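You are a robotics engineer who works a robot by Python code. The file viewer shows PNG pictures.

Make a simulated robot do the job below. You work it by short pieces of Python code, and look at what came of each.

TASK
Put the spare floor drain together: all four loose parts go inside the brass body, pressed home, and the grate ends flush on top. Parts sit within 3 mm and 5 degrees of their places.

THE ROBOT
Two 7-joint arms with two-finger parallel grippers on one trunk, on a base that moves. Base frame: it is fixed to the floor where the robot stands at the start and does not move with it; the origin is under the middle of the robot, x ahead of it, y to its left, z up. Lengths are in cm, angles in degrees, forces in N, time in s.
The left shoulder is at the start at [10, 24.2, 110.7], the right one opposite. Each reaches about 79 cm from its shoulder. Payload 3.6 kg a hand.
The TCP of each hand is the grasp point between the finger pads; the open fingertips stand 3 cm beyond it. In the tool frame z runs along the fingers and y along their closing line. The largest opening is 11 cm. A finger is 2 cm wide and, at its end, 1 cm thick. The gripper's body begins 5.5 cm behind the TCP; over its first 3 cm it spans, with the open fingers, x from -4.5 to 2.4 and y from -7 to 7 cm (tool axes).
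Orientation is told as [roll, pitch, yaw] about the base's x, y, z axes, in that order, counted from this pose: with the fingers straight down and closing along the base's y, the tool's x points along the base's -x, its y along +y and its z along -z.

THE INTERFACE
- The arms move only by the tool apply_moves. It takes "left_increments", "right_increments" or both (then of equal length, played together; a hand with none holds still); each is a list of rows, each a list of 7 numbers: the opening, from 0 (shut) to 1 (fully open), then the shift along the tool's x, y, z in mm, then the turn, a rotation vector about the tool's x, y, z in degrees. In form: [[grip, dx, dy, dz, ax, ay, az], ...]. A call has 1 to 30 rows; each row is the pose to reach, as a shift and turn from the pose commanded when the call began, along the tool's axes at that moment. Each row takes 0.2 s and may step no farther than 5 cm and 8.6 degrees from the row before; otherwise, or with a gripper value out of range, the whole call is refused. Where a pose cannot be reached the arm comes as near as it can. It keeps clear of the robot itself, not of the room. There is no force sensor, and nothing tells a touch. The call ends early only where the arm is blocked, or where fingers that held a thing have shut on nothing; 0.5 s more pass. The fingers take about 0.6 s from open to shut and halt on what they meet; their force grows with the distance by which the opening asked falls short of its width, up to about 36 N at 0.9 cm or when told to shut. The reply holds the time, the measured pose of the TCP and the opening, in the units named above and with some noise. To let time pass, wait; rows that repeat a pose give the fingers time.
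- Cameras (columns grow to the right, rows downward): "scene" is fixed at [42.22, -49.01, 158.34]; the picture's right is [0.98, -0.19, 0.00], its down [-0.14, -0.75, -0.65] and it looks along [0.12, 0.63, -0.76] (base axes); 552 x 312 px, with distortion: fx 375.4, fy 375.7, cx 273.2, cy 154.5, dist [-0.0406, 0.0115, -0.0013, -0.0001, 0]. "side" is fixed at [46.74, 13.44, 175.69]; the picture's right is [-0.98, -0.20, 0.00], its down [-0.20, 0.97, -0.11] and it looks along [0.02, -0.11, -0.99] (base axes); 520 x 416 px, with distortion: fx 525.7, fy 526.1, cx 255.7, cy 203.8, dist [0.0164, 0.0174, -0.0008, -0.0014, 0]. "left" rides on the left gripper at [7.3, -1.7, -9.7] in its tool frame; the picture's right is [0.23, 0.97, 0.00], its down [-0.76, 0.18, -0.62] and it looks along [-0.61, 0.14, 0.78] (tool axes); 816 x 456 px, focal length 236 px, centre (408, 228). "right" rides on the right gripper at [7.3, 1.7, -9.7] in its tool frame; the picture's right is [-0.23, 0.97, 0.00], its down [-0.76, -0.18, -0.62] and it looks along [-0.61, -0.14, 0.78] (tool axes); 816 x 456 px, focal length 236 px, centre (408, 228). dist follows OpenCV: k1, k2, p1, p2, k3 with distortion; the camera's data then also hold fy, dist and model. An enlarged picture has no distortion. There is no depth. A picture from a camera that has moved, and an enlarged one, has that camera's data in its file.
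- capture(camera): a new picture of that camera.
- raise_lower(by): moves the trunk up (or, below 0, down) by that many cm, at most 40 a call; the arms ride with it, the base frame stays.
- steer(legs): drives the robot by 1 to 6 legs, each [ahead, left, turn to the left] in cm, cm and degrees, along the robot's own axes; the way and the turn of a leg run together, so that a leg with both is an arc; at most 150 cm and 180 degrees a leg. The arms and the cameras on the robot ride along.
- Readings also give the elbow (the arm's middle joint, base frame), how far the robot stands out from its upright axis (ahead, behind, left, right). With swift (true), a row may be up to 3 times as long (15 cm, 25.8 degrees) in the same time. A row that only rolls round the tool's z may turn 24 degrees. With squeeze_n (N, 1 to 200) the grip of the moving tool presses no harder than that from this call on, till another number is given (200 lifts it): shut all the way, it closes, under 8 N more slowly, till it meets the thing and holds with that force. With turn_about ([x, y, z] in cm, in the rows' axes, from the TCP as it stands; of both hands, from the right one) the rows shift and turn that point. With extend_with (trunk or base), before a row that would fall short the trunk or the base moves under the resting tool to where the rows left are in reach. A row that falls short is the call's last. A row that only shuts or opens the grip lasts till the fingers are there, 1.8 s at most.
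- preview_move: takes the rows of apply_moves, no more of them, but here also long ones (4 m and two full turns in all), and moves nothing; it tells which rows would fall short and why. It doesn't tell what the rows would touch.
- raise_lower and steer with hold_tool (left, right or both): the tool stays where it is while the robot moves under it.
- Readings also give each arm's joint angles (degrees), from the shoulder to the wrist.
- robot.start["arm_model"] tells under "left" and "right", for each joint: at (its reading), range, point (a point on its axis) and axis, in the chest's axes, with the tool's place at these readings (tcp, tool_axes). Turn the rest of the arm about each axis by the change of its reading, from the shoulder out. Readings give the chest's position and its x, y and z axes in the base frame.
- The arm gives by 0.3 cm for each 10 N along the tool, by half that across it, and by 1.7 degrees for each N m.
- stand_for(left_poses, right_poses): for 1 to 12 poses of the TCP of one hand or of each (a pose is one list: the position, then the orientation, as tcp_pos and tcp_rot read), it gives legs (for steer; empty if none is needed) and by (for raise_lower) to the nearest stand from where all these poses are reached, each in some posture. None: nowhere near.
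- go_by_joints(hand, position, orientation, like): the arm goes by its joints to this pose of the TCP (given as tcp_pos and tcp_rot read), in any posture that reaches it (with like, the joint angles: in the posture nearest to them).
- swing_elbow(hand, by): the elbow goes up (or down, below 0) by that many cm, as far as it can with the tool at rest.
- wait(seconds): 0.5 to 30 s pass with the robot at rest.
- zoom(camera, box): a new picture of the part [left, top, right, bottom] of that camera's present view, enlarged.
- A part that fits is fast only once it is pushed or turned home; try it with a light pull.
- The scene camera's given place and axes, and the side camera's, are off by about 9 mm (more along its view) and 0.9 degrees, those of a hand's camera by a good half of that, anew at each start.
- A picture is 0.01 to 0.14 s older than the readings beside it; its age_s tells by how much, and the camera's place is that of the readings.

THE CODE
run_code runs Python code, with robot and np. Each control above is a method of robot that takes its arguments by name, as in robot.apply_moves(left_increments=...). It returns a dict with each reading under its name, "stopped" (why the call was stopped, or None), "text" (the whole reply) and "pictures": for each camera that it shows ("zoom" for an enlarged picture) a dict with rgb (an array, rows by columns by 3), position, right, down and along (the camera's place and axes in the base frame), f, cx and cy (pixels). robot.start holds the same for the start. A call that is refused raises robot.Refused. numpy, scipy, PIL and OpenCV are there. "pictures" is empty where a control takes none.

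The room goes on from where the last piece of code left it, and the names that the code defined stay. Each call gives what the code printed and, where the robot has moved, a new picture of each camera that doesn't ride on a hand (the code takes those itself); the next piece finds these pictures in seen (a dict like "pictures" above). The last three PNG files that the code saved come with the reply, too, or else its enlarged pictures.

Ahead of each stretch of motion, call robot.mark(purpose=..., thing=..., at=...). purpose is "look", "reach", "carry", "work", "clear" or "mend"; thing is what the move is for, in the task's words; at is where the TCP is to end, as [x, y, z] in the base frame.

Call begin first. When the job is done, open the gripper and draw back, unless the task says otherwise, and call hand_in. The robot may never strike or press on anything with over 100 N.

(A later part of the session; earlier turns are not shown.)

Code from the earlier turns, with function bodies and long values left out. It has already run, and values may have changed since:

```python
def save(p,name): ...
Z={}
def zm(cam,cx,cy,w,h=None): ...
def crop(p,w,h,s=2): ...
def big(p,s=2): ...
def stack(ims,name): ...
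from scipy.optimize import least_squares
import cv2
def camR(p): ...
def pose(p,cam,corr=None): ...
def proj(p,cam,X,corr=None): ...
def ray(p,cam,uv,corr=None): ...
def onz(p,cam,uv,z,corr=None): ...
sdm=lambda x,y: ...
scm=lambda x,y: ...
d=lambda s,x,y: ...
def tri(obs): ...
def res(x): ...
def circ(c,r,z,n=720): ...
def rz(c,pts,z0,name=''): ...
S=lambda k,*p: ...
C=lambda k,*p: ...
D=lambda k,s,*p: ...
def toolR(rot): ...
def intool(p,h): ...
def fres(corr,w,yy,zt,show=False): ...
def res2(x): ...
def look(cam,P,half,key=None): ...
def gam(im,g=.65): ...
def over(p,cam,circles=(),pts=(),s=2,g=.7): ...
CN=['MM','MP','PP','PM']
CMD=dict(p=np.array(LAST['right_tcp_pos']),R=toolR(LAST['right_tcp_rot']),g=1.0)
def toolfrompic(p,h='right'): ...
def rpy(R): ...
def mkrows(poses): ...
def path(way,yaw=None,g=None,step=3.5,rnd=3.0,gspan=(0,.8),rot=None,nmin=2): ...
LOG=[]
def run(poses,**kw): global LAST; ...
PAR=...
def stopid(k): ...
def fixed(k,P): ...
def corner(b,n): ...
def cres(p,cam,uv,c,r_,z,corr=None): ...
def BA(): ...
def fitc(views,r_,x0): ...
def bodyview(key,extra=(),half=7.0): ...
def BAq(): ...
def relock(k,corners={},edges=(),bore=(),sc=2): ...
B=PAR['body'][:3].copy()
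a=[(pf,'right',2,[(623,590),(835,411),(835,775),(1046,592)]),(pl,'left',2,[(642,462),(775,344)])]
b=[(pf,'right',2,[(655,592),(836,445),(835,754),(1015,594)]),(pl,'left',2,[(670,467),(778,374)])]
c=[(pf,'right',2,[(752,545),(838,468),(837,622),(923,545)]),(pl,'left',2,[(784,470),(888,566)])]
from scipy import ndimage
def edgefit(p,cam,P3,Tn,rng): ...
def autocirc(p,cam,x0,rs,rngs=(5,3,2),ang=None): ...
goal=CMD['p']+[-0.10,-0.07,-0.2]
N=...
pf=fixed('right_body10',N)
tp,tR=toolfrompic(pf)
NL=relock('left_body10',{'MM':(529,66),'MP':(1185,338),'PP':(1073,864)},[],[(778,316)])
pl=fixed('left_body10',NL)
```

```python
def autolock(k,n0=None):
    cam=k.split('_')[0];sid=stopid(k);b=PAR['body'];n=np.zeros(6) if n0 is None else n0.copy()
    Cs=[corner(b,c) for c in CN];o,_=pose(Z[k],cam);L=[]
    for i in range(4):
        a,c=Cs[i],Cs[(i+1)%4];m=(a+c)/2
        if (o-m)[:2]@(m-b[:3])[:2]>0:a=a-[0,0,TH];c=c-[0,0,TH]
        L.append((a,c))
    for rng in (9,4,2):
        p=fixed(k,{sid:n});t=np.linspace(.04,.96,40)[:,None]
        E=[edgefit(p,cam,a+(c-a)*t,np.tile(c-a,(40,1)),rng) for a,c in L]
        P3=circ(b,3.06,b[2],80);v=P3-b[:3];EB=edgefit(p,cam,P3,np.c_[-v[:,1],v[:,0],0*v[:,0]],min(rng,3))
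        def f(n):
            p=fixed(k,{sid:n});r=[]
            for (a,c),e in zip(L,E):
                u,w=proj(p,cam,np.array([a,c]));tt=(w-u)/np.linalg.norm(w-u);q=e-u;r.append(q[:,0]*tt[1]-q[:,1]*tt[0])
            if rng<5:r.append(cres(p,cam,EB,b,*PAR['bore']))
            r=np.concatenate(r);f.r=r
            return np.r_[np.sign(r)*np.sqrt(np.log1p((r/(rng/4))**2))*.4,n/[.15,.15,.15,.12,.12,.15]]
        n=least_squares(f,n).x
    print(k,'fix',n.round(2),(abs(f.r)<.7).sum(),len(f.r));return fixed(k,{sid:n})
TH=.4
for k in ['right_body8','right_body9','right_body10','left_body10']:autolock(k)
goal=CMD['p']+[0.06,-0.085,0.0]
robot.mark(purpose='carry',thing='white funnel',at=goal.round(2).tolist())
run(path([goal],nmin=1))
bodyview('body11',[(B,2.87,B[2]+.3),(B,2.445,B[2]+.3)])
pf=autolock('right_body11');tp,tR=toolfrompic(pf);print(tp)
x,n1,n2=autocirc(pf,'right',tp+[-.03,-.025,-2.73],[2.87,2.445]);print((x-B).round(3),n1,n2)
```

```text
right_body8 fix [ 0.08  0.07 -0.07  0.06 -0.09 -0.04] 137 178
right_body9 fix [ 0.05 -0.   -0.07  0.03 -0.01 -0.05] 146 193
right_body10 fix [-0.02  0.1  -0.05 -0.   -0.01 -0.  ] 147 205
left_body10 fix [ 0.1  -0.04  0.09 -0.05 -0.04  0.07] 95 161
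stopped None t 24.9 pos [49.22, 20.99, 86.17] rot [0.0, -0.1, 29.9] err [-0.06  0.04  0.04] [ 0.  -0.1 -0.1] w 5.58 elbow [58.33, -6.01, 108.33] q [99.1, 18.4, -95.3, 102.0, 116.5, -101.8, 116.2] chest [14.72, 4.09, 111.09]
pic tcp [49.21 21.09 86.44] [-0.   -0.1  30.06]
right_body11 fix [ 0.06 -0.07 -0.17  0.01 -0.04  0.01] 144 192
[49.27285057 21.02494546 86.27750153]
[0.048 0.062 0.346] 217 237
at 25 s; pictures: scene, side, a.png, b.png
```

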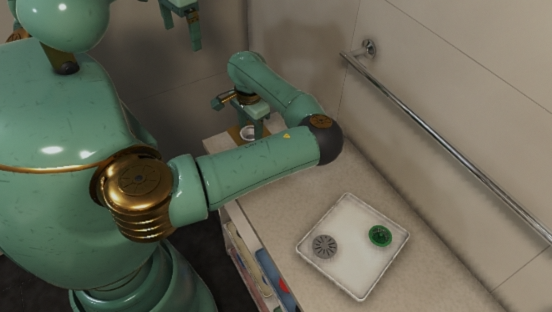

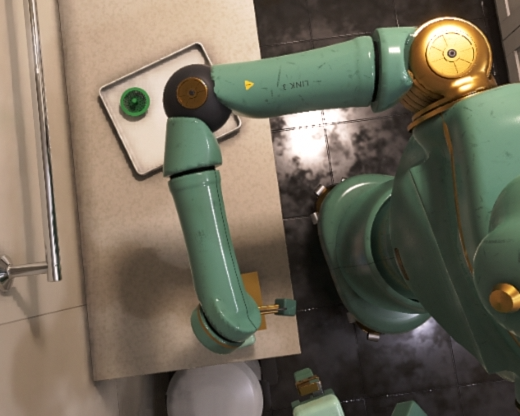

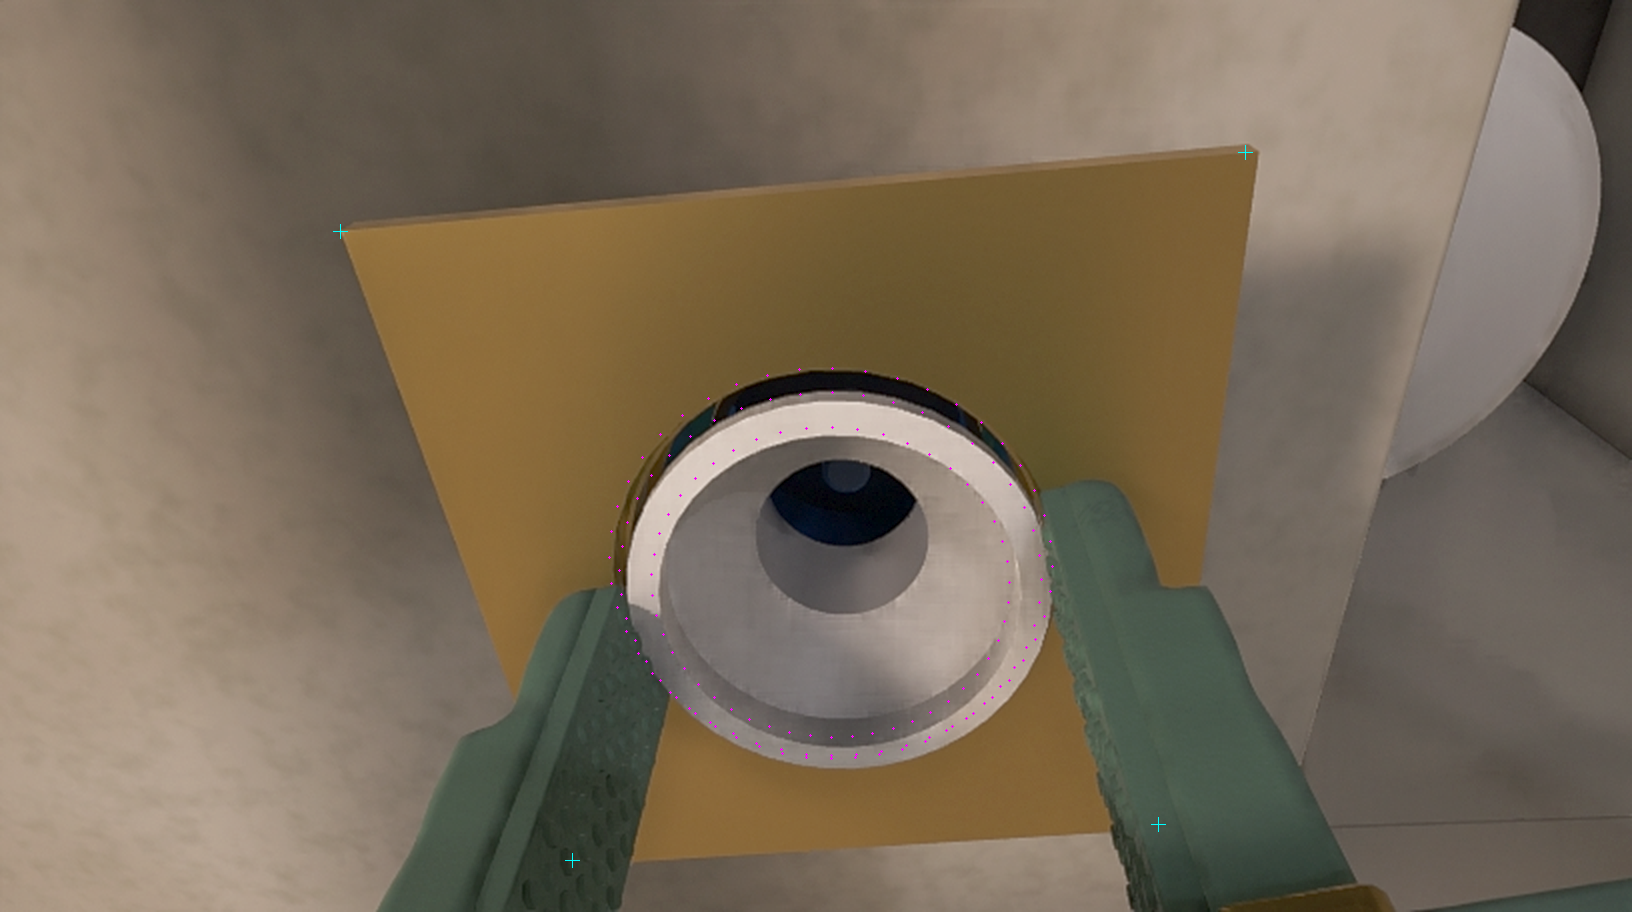

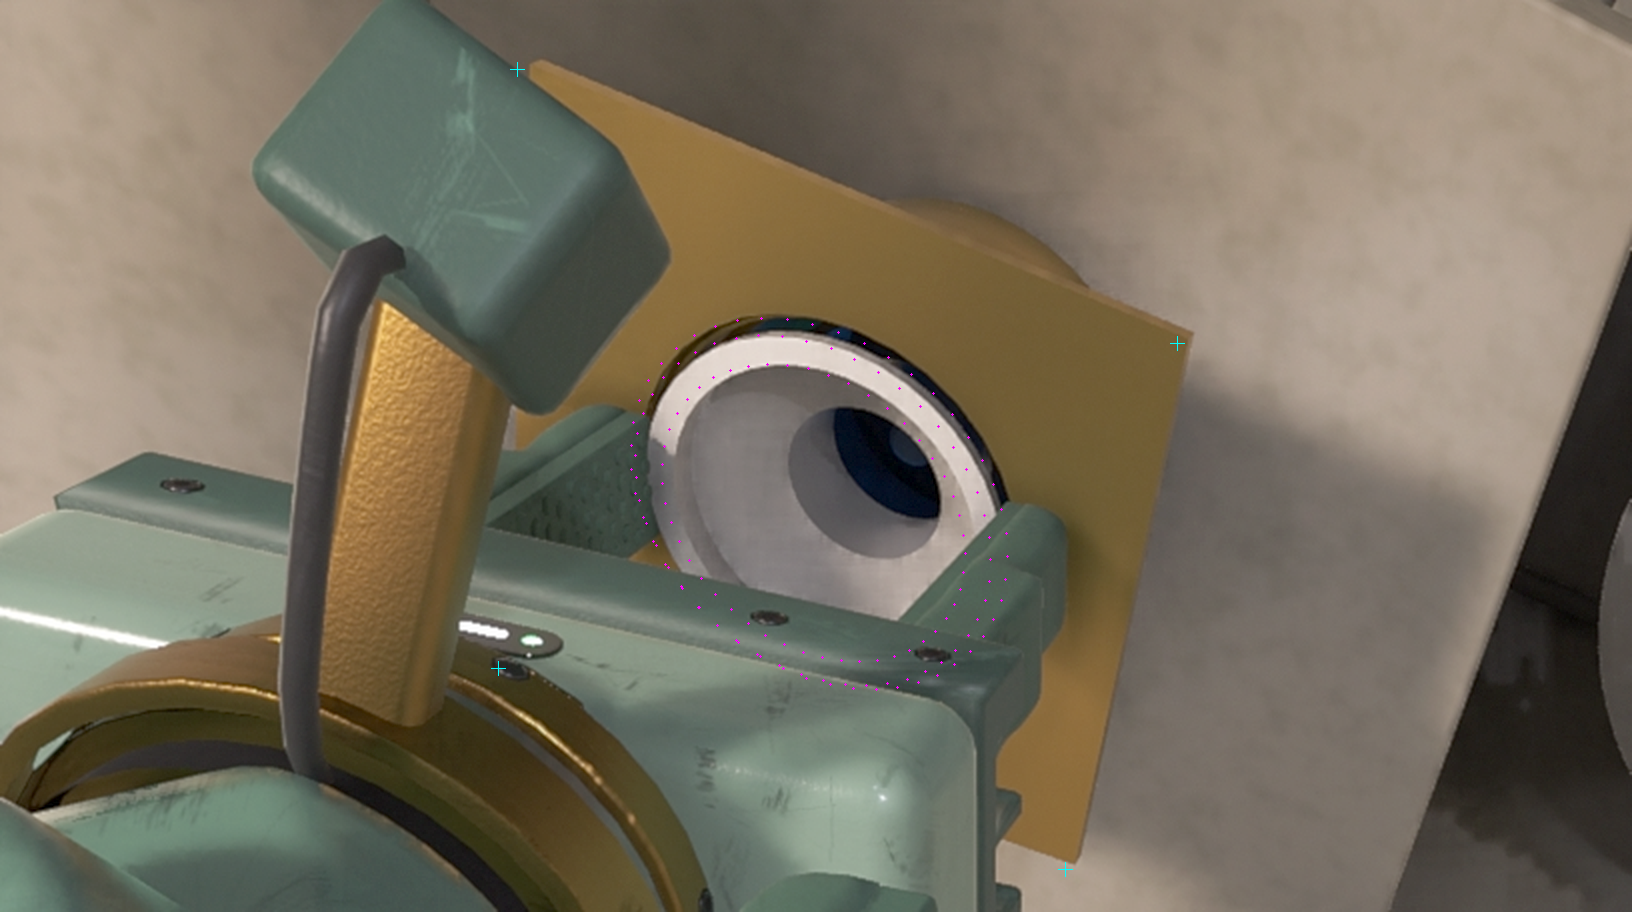

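```python
robot.mark(purpose='clear',thing='white funnel',at=CMD['p'].round(2).tolist())
run([(CMD['p'],CMD['R'],6.4/11)])
bodyview('body12',[(B,2.87,B[2]-1.3),(B,2.445,B[2]-1.3)])
pf=autolock('right_body12');tp,tR=toolfrompic(pf);print(tp)
p=look('scene',B,5,'body12');gam(big(p,3)).save('c.png')
```

```text
stopped None t 25.5 pos [49.24, 21.06, 86.13] rot [0.0, 0.0, 29.9] err [-0.04  0.11  0.  ] [ 0.   0.  -0.1] w 6.41 elbow [58.42, -6.08, 108.38] q [99.0, 18.4, -95.3, 101.8, 116.5, -101.8, 116.1] chest [14.72, 4.1, 111.09]
pic tcp [49.22 20.99 86.45] [-0.000e+00 -2.000e-02  2.994e+01]
right_body12 fix [ 0.11  0.07 -0.22  0.04 -0.06  0.1 ] 184 201
[49.33065815 21.05879262 86.23652411]
at 26 s; pictures: scene, side, a.png, b.png, c.png
```

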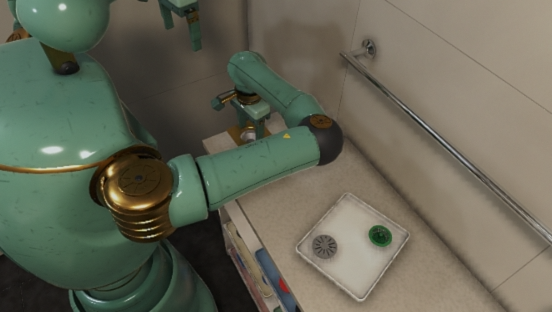

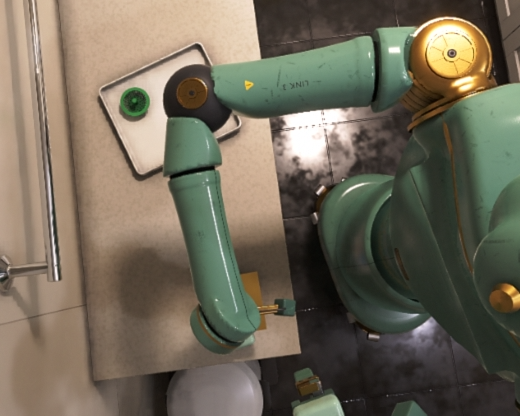

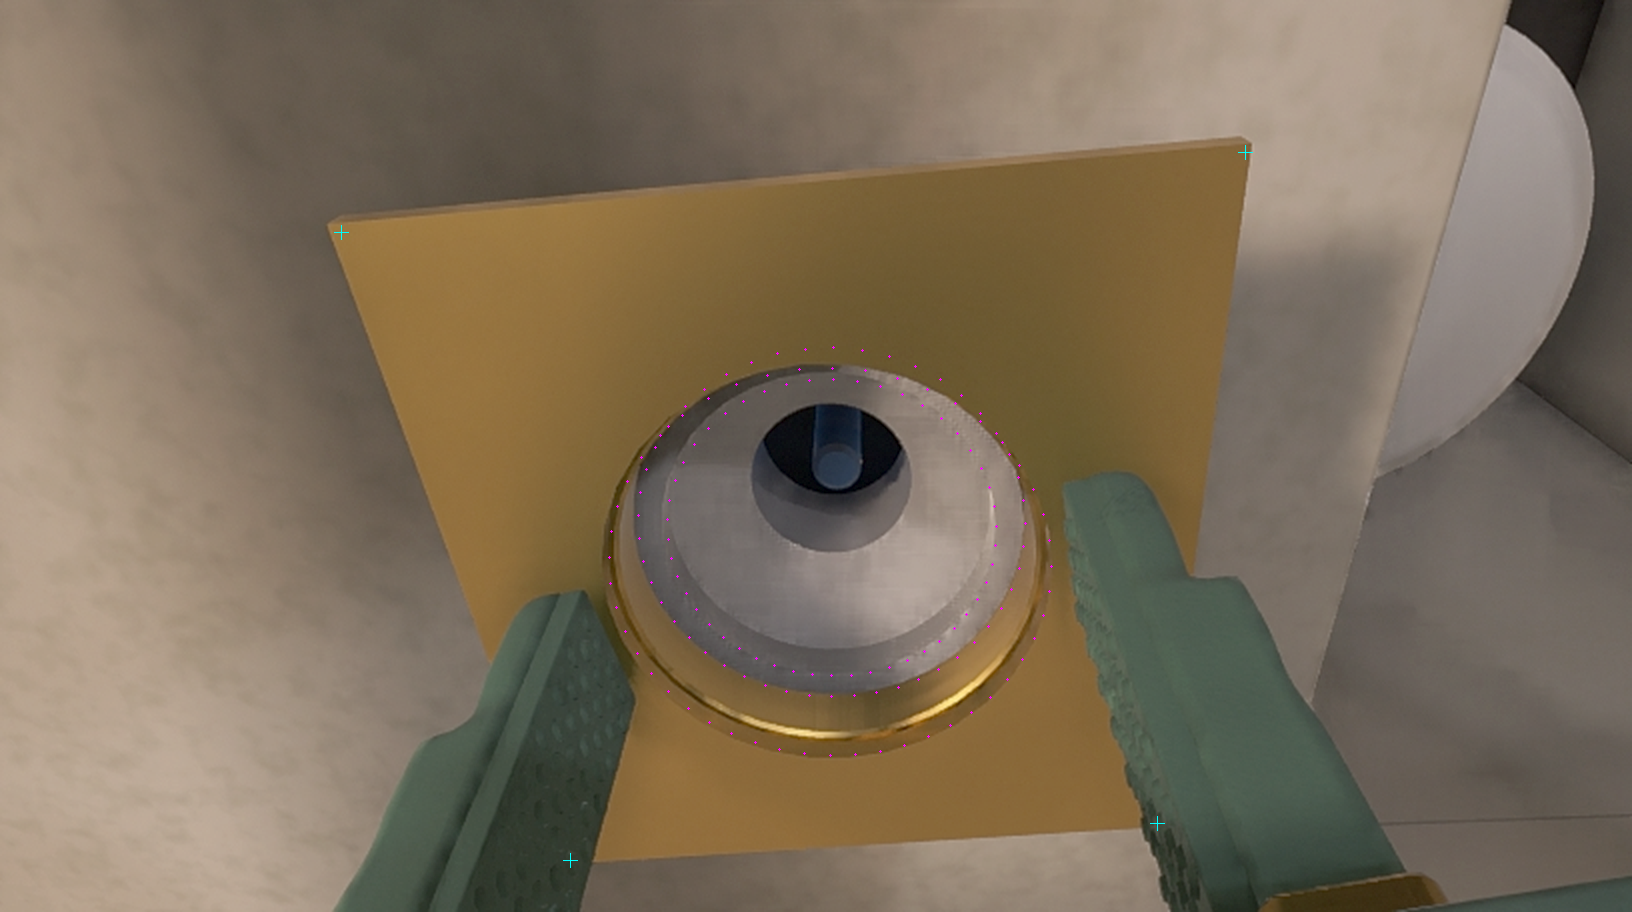

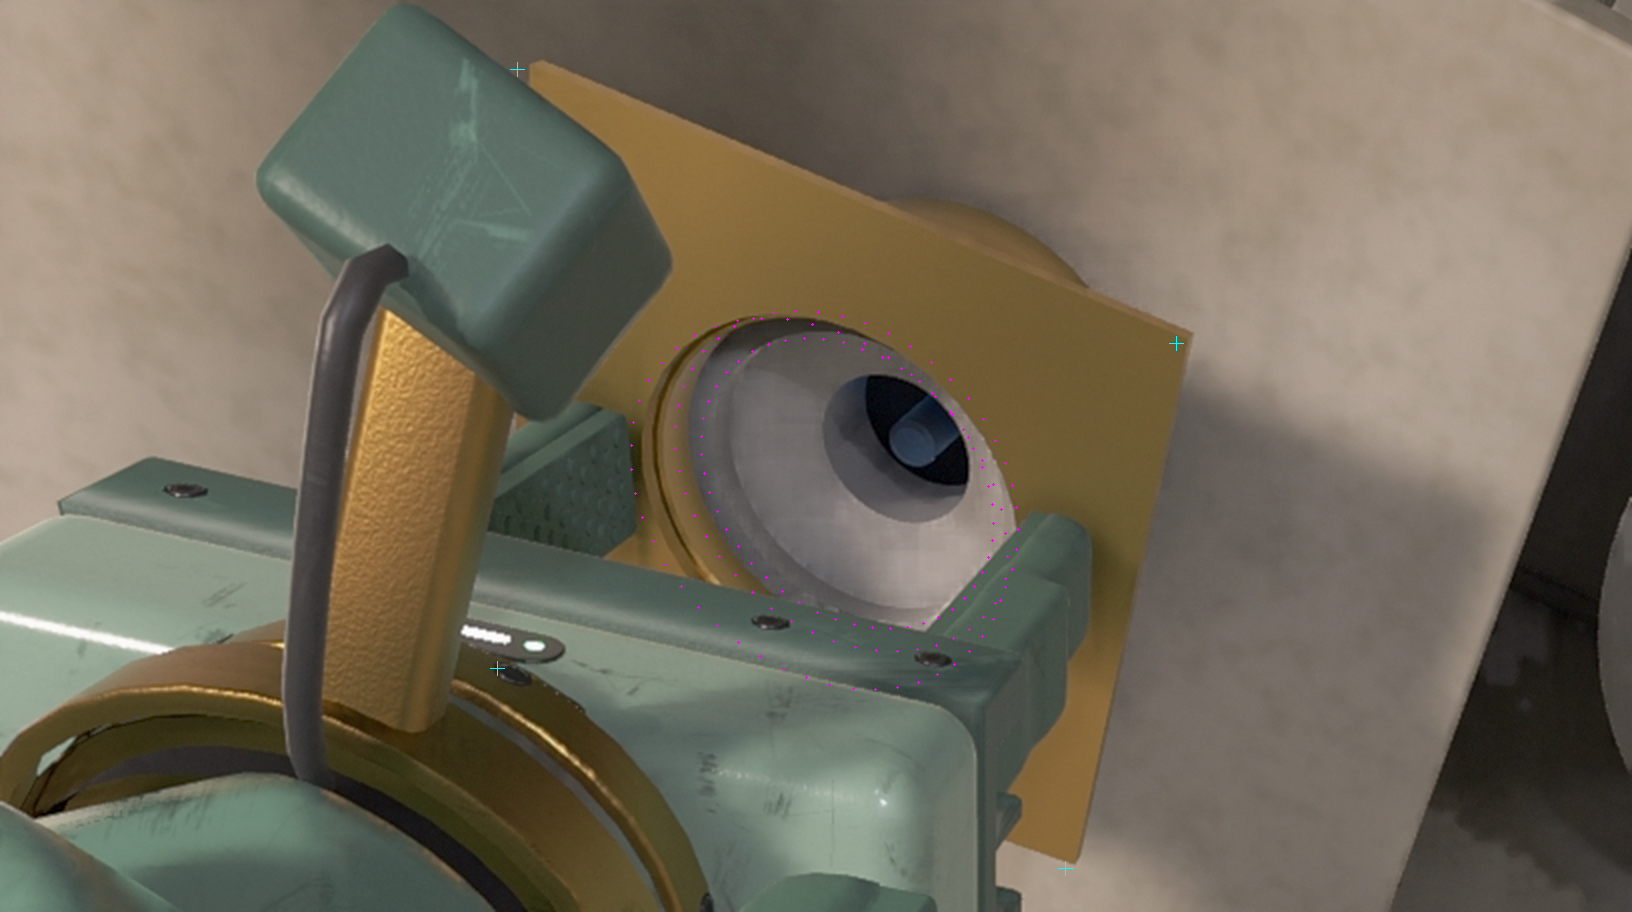

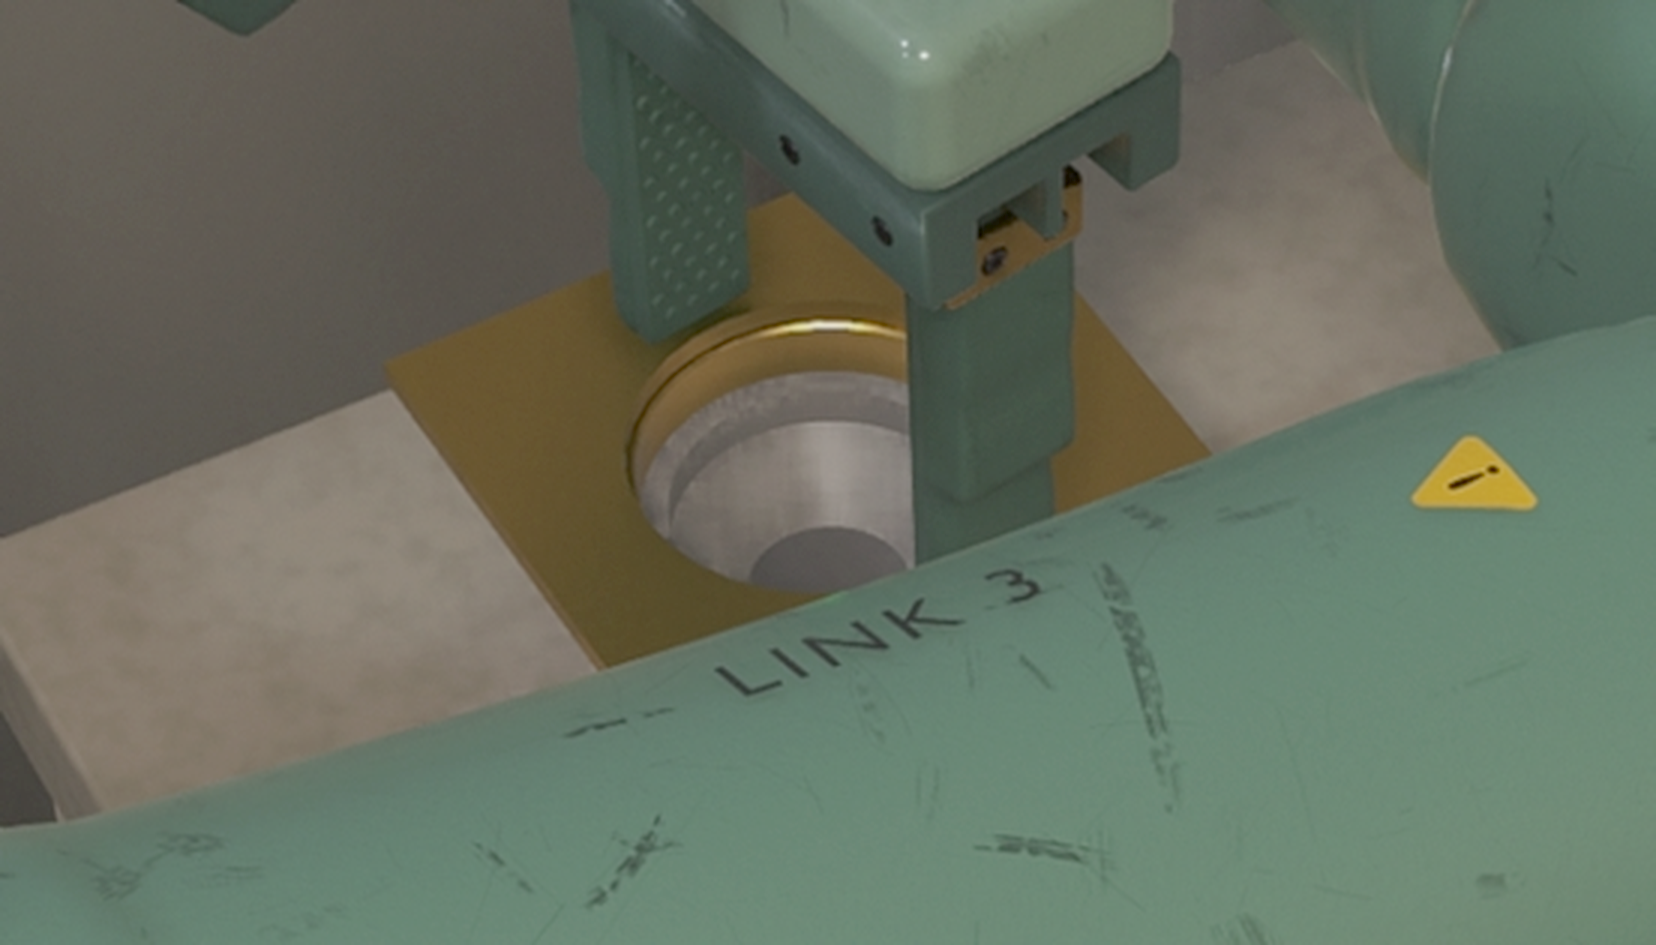

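```python
pl=autolock('left_body12')
def funnel_state(pf,pl,z0):
    for p_,c_ in [(pf,'right'),(pl,'left')]:
        for r_,dz in [(2.87,0),(2.44,.68),(1.29,1.9)]:
            x,n1,n2=autocirc(p_,c_,B+[0,0,z0-dz],[r_],rngs=(4,2,2));print(c_,r_,(x-B+[0,0,dz]).round(3),n1,n2)
funnel_state(pf,pl,-1.3)
Z['right_F']=pf;Z['left_F']=pl
rz(B,[D('right_F',2,(633,520),(1024,520),(828,693)),D('left_F',2,(688,430)),D('scene_body12',3,(830,372))],82,'rim')
rz(B,[D('right_F',2,(751,478),(912,478),(832,404),(831,552)),D('left_F',2,(823,432),(918,522)),D('scene_body12',3,(830,526))],80,'throat')
```

```text
left_body12 fix [ 0.14 -0.06  0.06 -0.06 -0.02  0.04] 104 170
right 2.87 [ 0.031 -0.003 -1.459] 79 86
right 2.44 [ 0.002 -0.007 -1.422] 73 96
right 1.29 [ 0.002 -0.008 -1.414] 120 120
left 2.87 [ 0.144 -0.048 -1.645] 40 50
left 2.44 [ 0.953 -0.226 -3.068] 63 99
left 1.29 [ 0.095 -0.037 -1.565] 120 120
rim r 2.87 z 81.79 rms 0.015
throat r 1.29 z 79.91 rms 0.019
at 26 s; pictures: none, as the robot has not moved
```

```python
goal=np.array([49.23,20.93,82.75])
robot.mark(purpose='work',thing='white funnel',at=[49.2,20.94,83.6])
p0=CMD['p'].copy();R=CMD['R']
ps=[(p0+[0,0,.25],R,4.4/11),(np.r_[goal[:2],p0[2]+.4],R,2.4/11),(np.r_[goal[:2],p0[2]+.35],R,1.8/11),(np.r_[goal[:2],p0[2]+.15],R,1.8/11)]
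ps+=[(np.r_[goal[:2],z],R,1.8/11) for z in [85.7,84.9,84.2,83.7,83.3,83.0,82.75]]
run(ps,squeeze_n=200)
bodyview('body13',[(B,2.87,B[2]-1.45)])
pf=autolock('right_body13');tp,tR=toolfrompic(pf);print(tp);pl=autolock('left_body13')
funnel_state(pf,pl,-1.45)
```

```text
stopped None t 28.2 pos [49.21, 21.16, 83.66] rot [0.4, -0.2, 30.1] err [-0.02  0.23  0.91] [ 0.4 -0.2  0.1] w 1.77 elbow [58.11, -6.07, 106.29] q [95.5, 18.3, -96.2, 100.8, 111.7, -99.3, 114.4] chest [14.59, 4.14, 111.16]
pic tcp [49.18 20.86 83.86] [ 0.46 -0.39 30.12]
right_body13 fix [ 0.06  0.2  -0.24 -0.01  0.01  0.08] 183 208
[49.24432927 21.05625816 83.61097253]
left_body13 fix [-0.02 -0.04  0.05 -0.03  0.02 -0.03] 89 148
right 2.87 [ 0.057  0.031 -1.558] 36 50
right 2.44 [ 0.028  0.016 -1.528] 27 42
right 1.29 [ 0.043  0.03  -1.546] 70 84
left 2.87 [ 0.636 -0.2   -2.793] 35 47
left 2.44 [ 0.754 -0.161 -2.783] 37 82
left 1.29 [-0.021  0.049 -1.382] 49 77
at 28 s; pictures: scene, side, a.png, b.png
```

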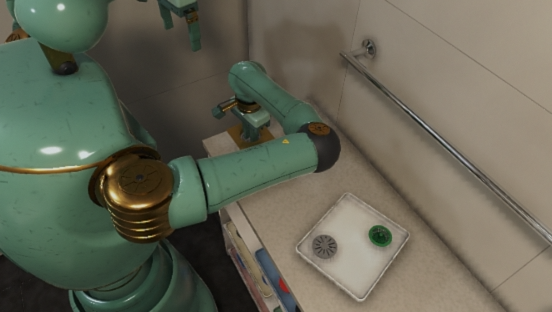

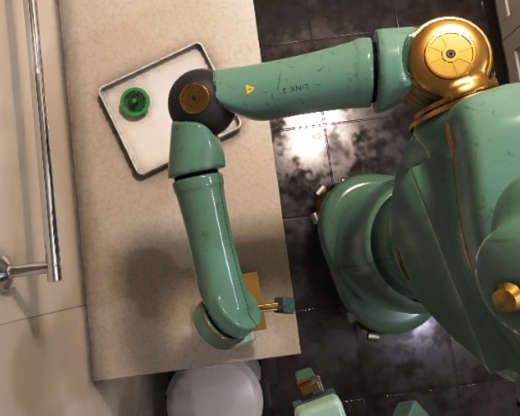

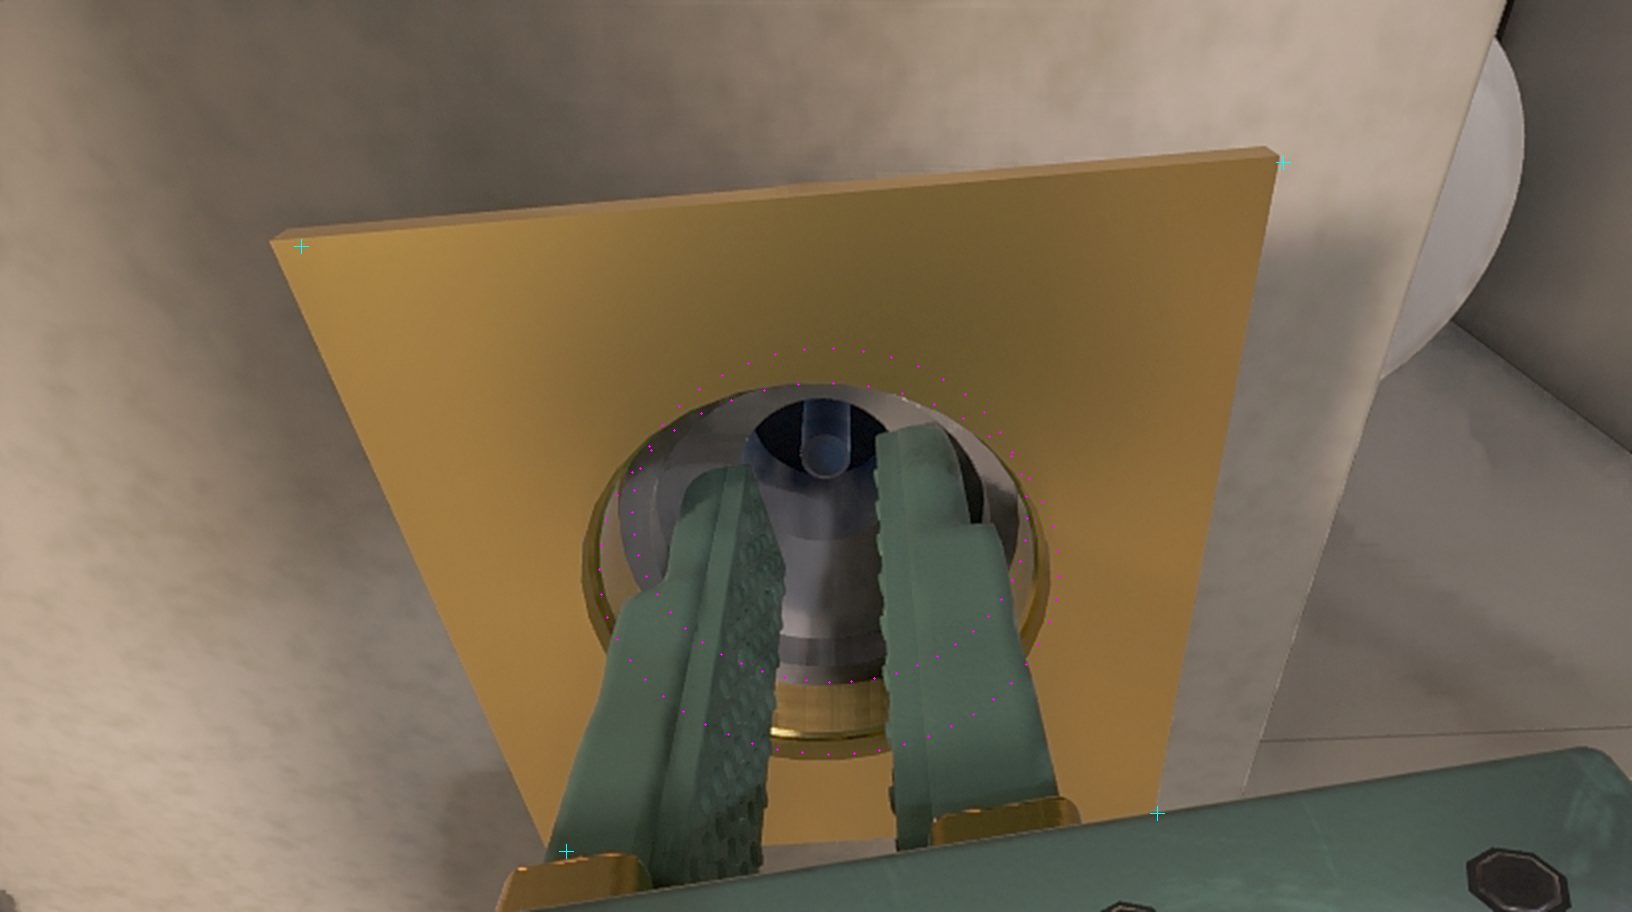

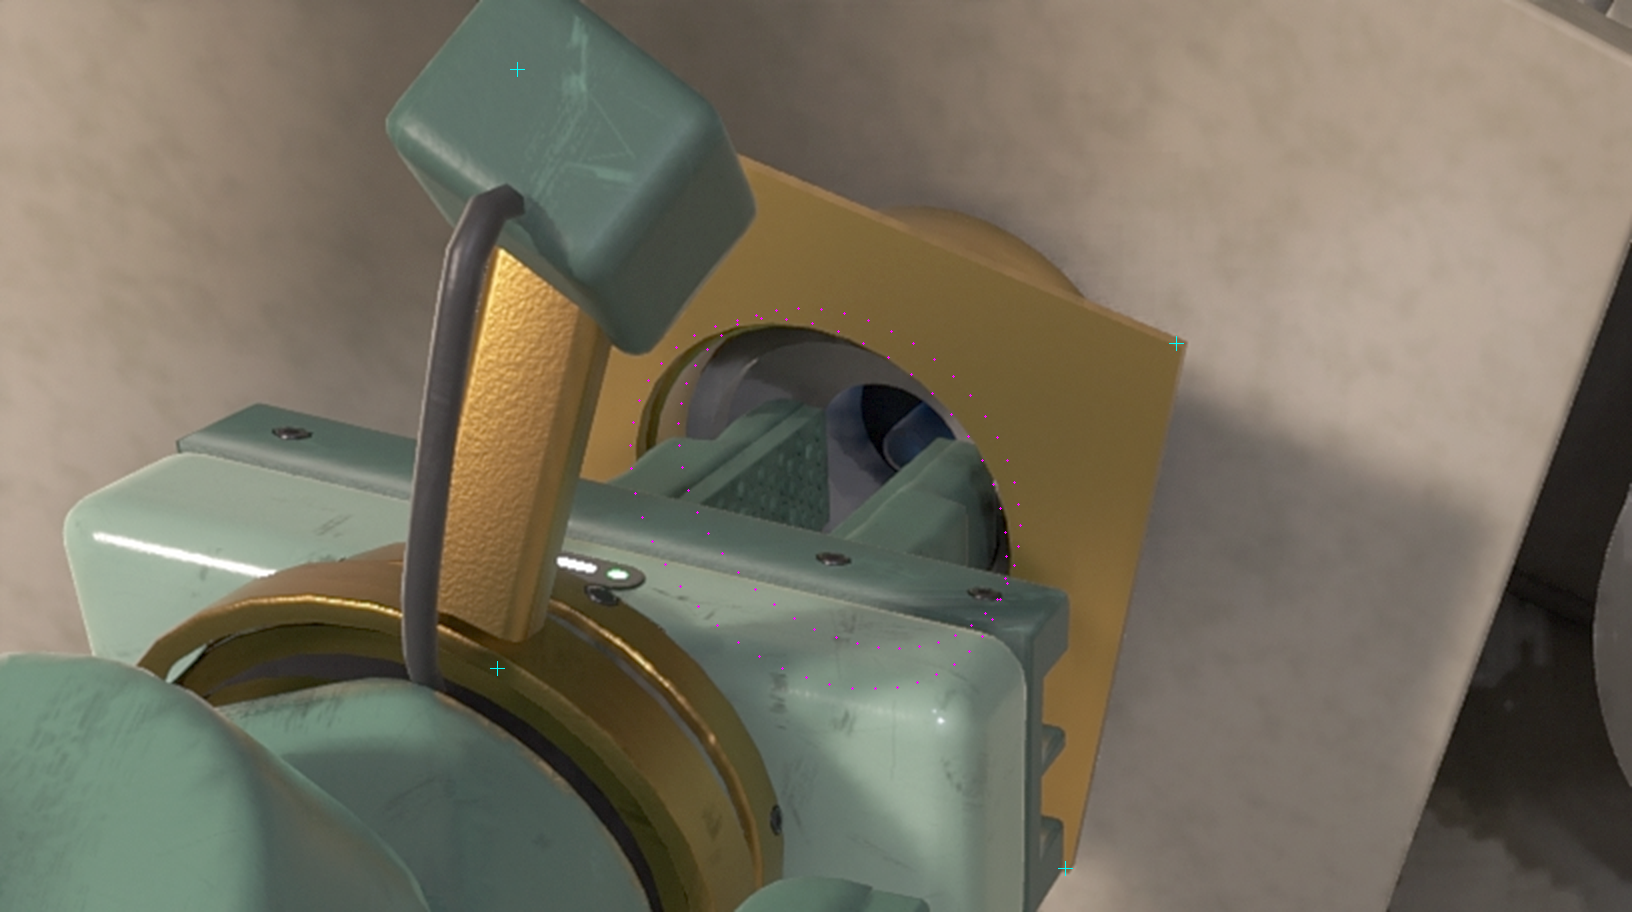

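```python
G=PAR['green'].copy()
robot.mark(purpose='reach',thing='green hair basket',at=[75.8,-12.47,82.2])
ps=path([[49.23,20.93,88.3],[58.0,9.8,87.5],[75.3,-11.9,83.6],[75.8,-12.47,82.2]],g=1.42/11,gspan=(.3,.35),step=4.6,rnd=2.0)
print([(p.round(1).tolist(),round(g*11,1)) for p,R,g in ps])
run(ps)
p=look('right',G+[0,0,-.5],4.0,'green14');tp,tR=toolfrompic(p);print(tp,rpy(tR))
x,n1,n2=autocirc(p,'right',np.r_[G[:2],PAR['grim'][1]],[2.82,2.21],rngs=(14,5,2));print(x,n1,n2,tR.T@(x-tp))
over(p,'right',[(x,2.82,x[2]),(x,2.21,x[2]),(x,.42,x[2]+.6)]).save('a.png')
pl=look('left',B,7.5,'body14');pl=autolock('left_body14');over(pl,'left',[(B,2.87,B[2]-1.5),(B,1.29,B[2]-3.4),(B,3.06,B[2])]).save('b.png')
ps_=look('scene',B,5,'body14');over(ps_,'scene',[(B,2.87,B[2]-1.5),(B,1.29,B[2]-3.4),(B,3.06,B[2])],s=3).save('c.png')
```

```text
[([49.2, 20.9, 83.3], np.float64(1.8)), ([49.2, 20.9, 84.8], np.float64(1.8)), ([49.3, 20.8, 87.2], np.float64(1.8)), ([51.0, 18.7, 88.1], np.float64(1.8)), ([53.2, 15.9, 87.9], np.float64(1.7)), ([55.8, 12.7, 87.7], np.float64(1.4)), ([58.4, 9.2, 87.4], np.float64(1.4)), ([61.2, 5.7, 86.8], np.float64(1.4)), ([64.0, 2.3, 86.1], np.float64(1.4)), ([66.7, -1.1, 85.5], np.float64(1.4)), ([69.2, -4.3, 85.0], np.float64(1.4)), ([71.5, -7.1, 84.5], np.float64(1.4)), ([73.4, -9.5, 84.0], np.float64(1.4)), ([74.9, -11.3, 83.6], np.float64(1.4)), ([75.6, -12.3, 82.7], np.float64(1.4)), ([75.8, -12.5, 82.2], np.float64(1.4))]
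stopped None t 31.8 pos [75.75, -12.63, 82.36] rot [0.1, -0.1, 30.0] err [-0.05 -0.16  0.16] [ 0.1 -0.1  0. ] w 1.39 elbow [55.02, -32.15, 106.82] q [86.8, 67.1, -85.0, 85.4, 113.3, -95.2, 47.9] chest [14.68, 4.18, 111.03]
[ 75.71819263 -12.69382959  82.32287623] [ 0.07502172 -0.04000778 29.98227947]
[ 75.58670348 -12.54095975  77.6657367 ] 156 183 [0.04075122 0.19202408 4.65736763]
left_body14 fix [ 0.02  0.   -0.04 -0.06  0.1   0.09] 179 228
at 32 s; pictures: scene, side, a.png, b.png, c.png
```

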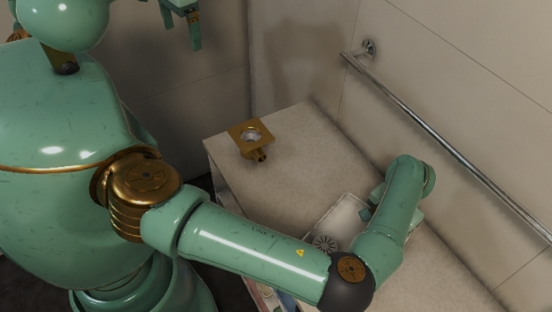

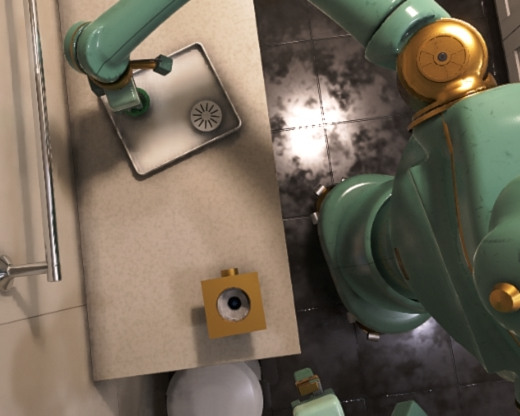

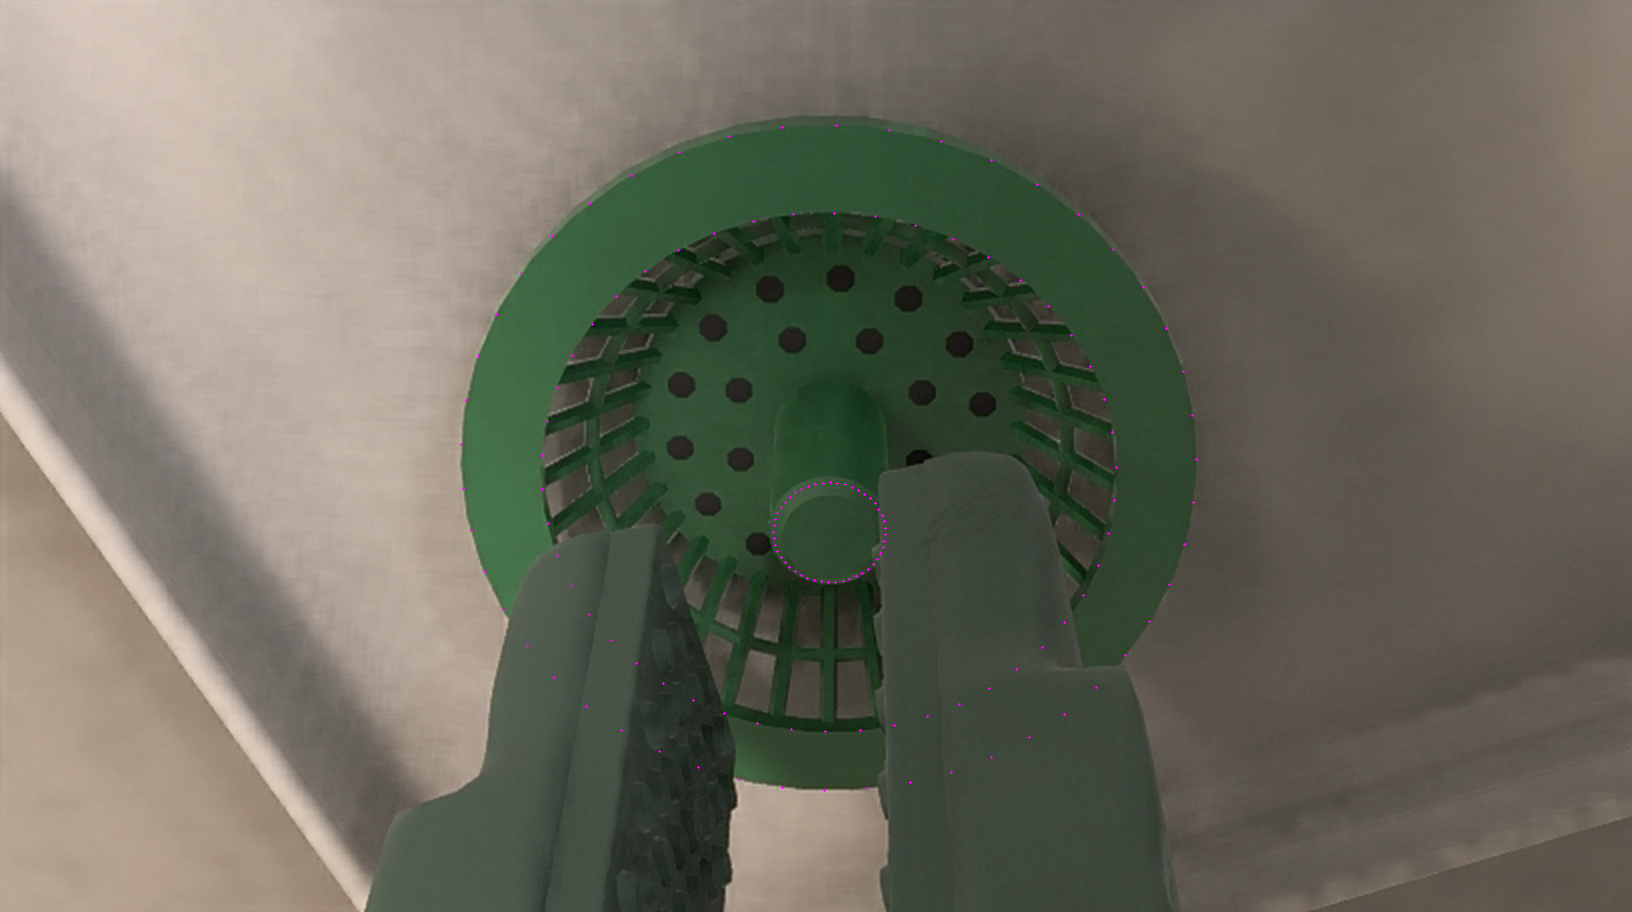

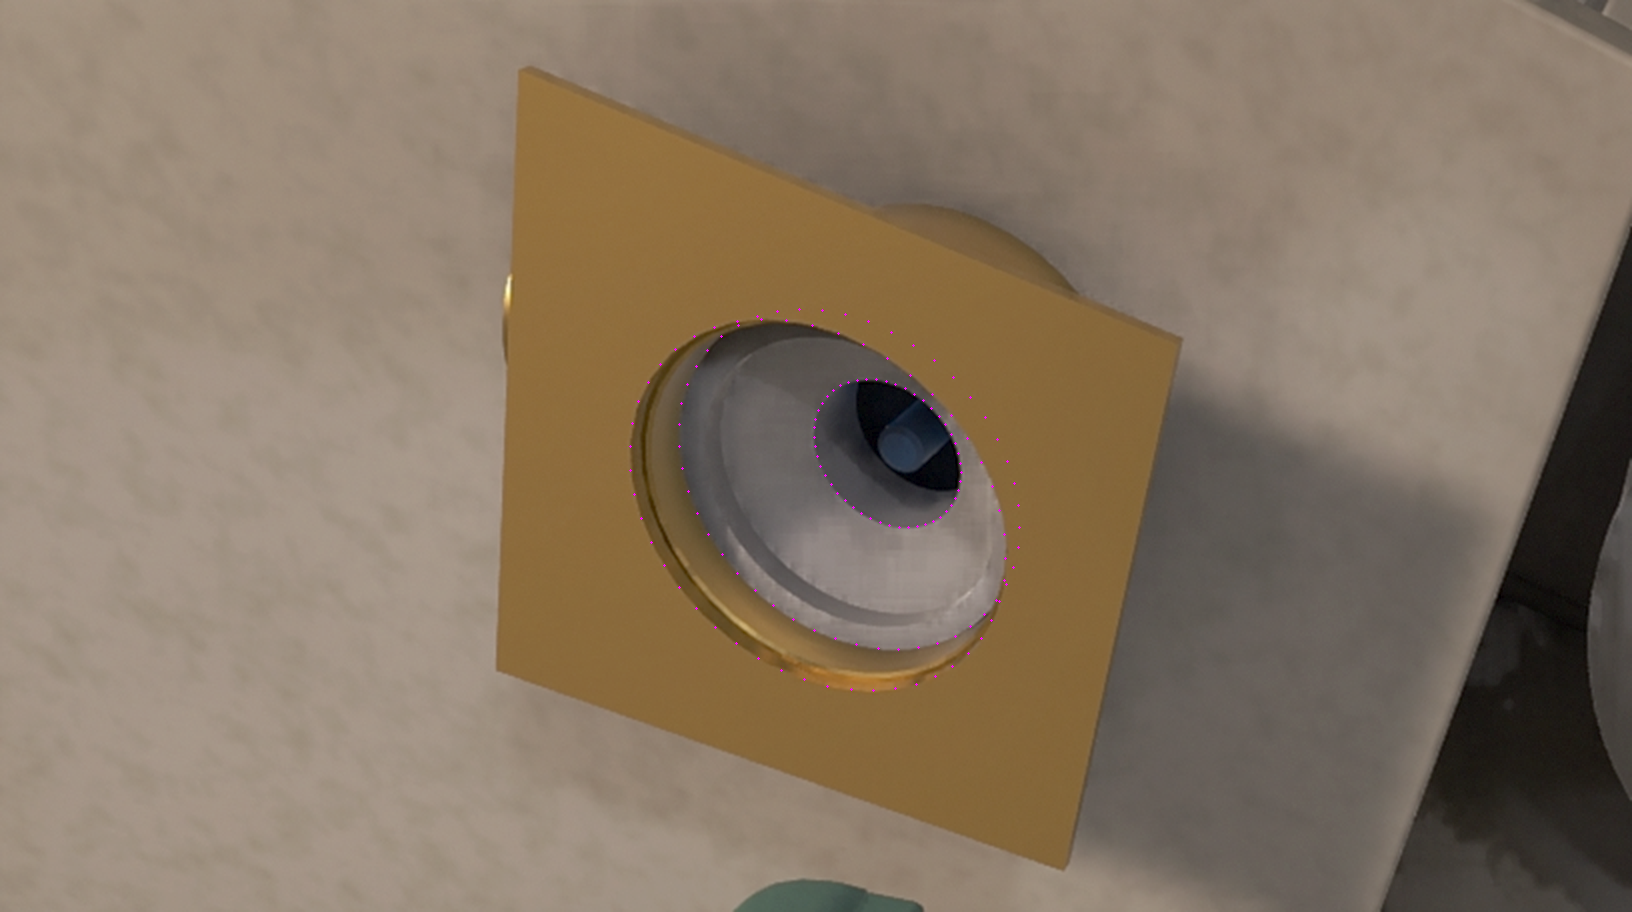

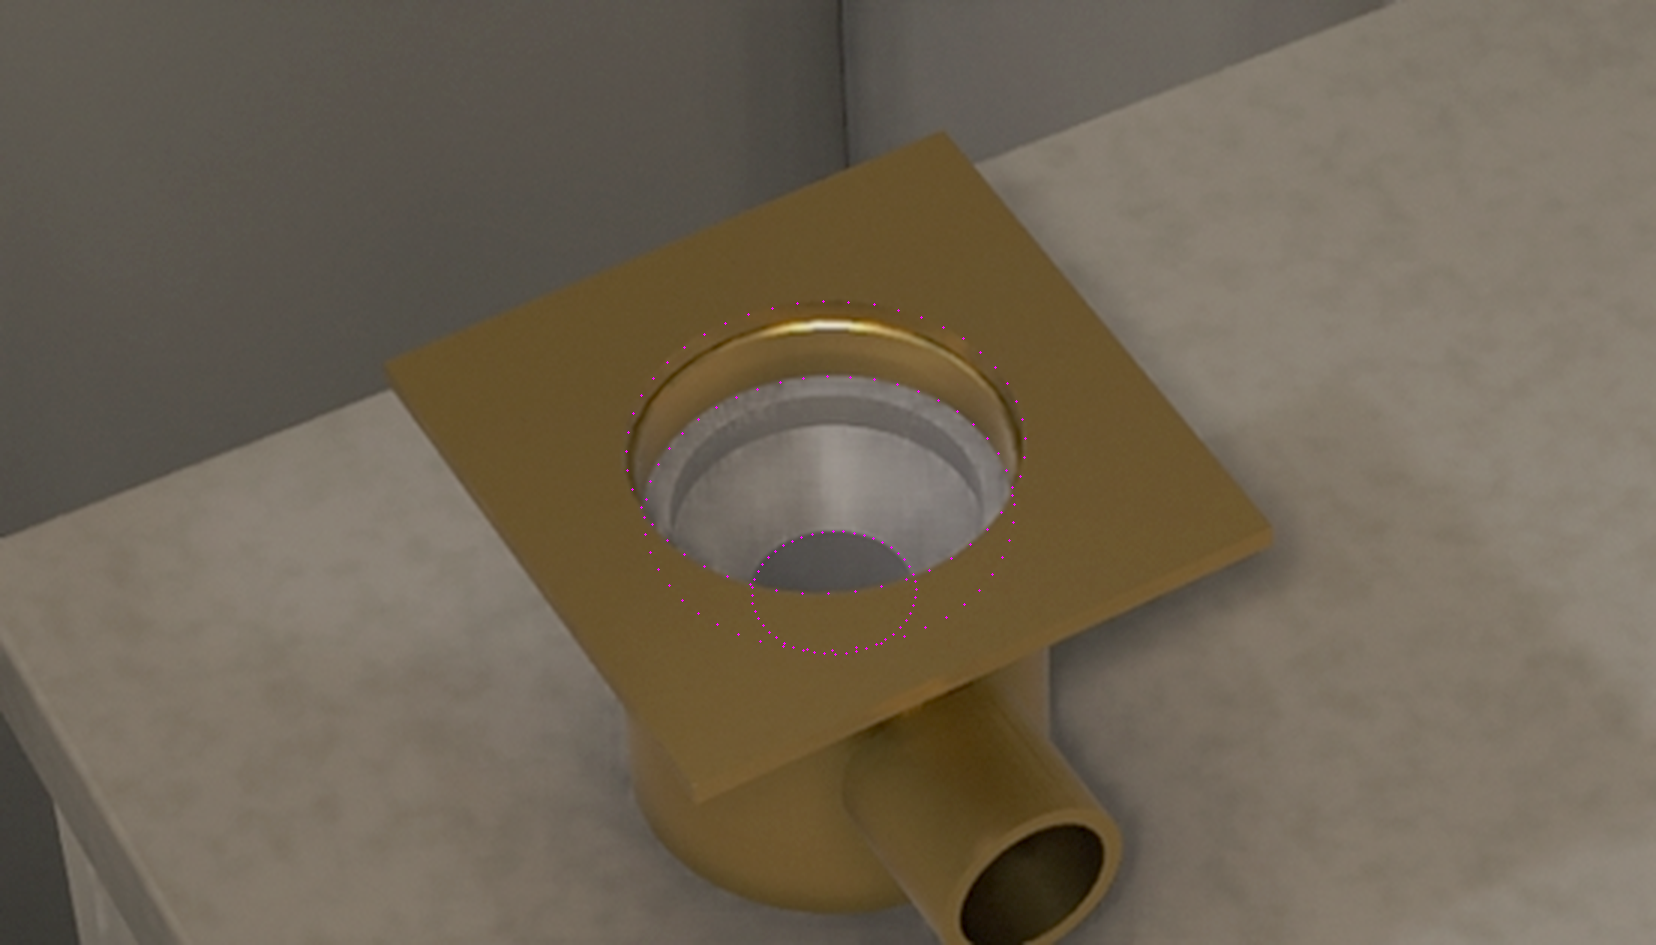

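```python
dv=x-tp
goal=CMD['p']+[dv[0]*.85,dv[1]*.85,-1.88]
robot.mark(purpose='reach',thing='green hair basket',at=goal.round(2).tolist())
ps=path([goal+[0,0,1.4],goal],step=.9,rnd=.4)
ps.append((ps[-1][0],ps[-1][1],0.0))
run(ps,squeeze_n=20)
p=look('right',G+[0,0,-.5],4.0,'green15');tp,tR=toolfrompic(p);print(tp,rpy(tR))
x,n1,n2=autocirc(p,'right',tp+[0,0,-2.8],[2.82,2.21],rngs=(14,5,2));print(x,n1,n2,tR.T@(x-tp));GH=tR.T@(x-tp)
over(p,'right',[(x,2.82,x[2]),(x,2.21,x[2]),(x,.45,x[2]+.55),(x,1.245,x[2]-1.15)]).save('a.png')
```

```text
stopped None t 34.1 pos [75.58, -12.36, 80.47] rot [0.1, 0.1, 30.0] err [-0.11 -0.02  0.15] [0.1 0.1 0. ] w 0.78 elbow [54.93, -31.54, 105.89] q [84.4, 66.2, -85.2, 84.4, 111.3, -92.3, 46.8] chest [14.66, 4.18, 111.03]
[ 75.6254361  -12.50072127  80.49640796] [ 1.36078906e-01 -3.39685884e-03  3.00402352e+01]
[ 75.64383933 -12.48679981  77.79582368] 142 168 [-0.02274028 -0.00357532  2.70058476]
at 34 s; pictures: scene, side, a.png
```

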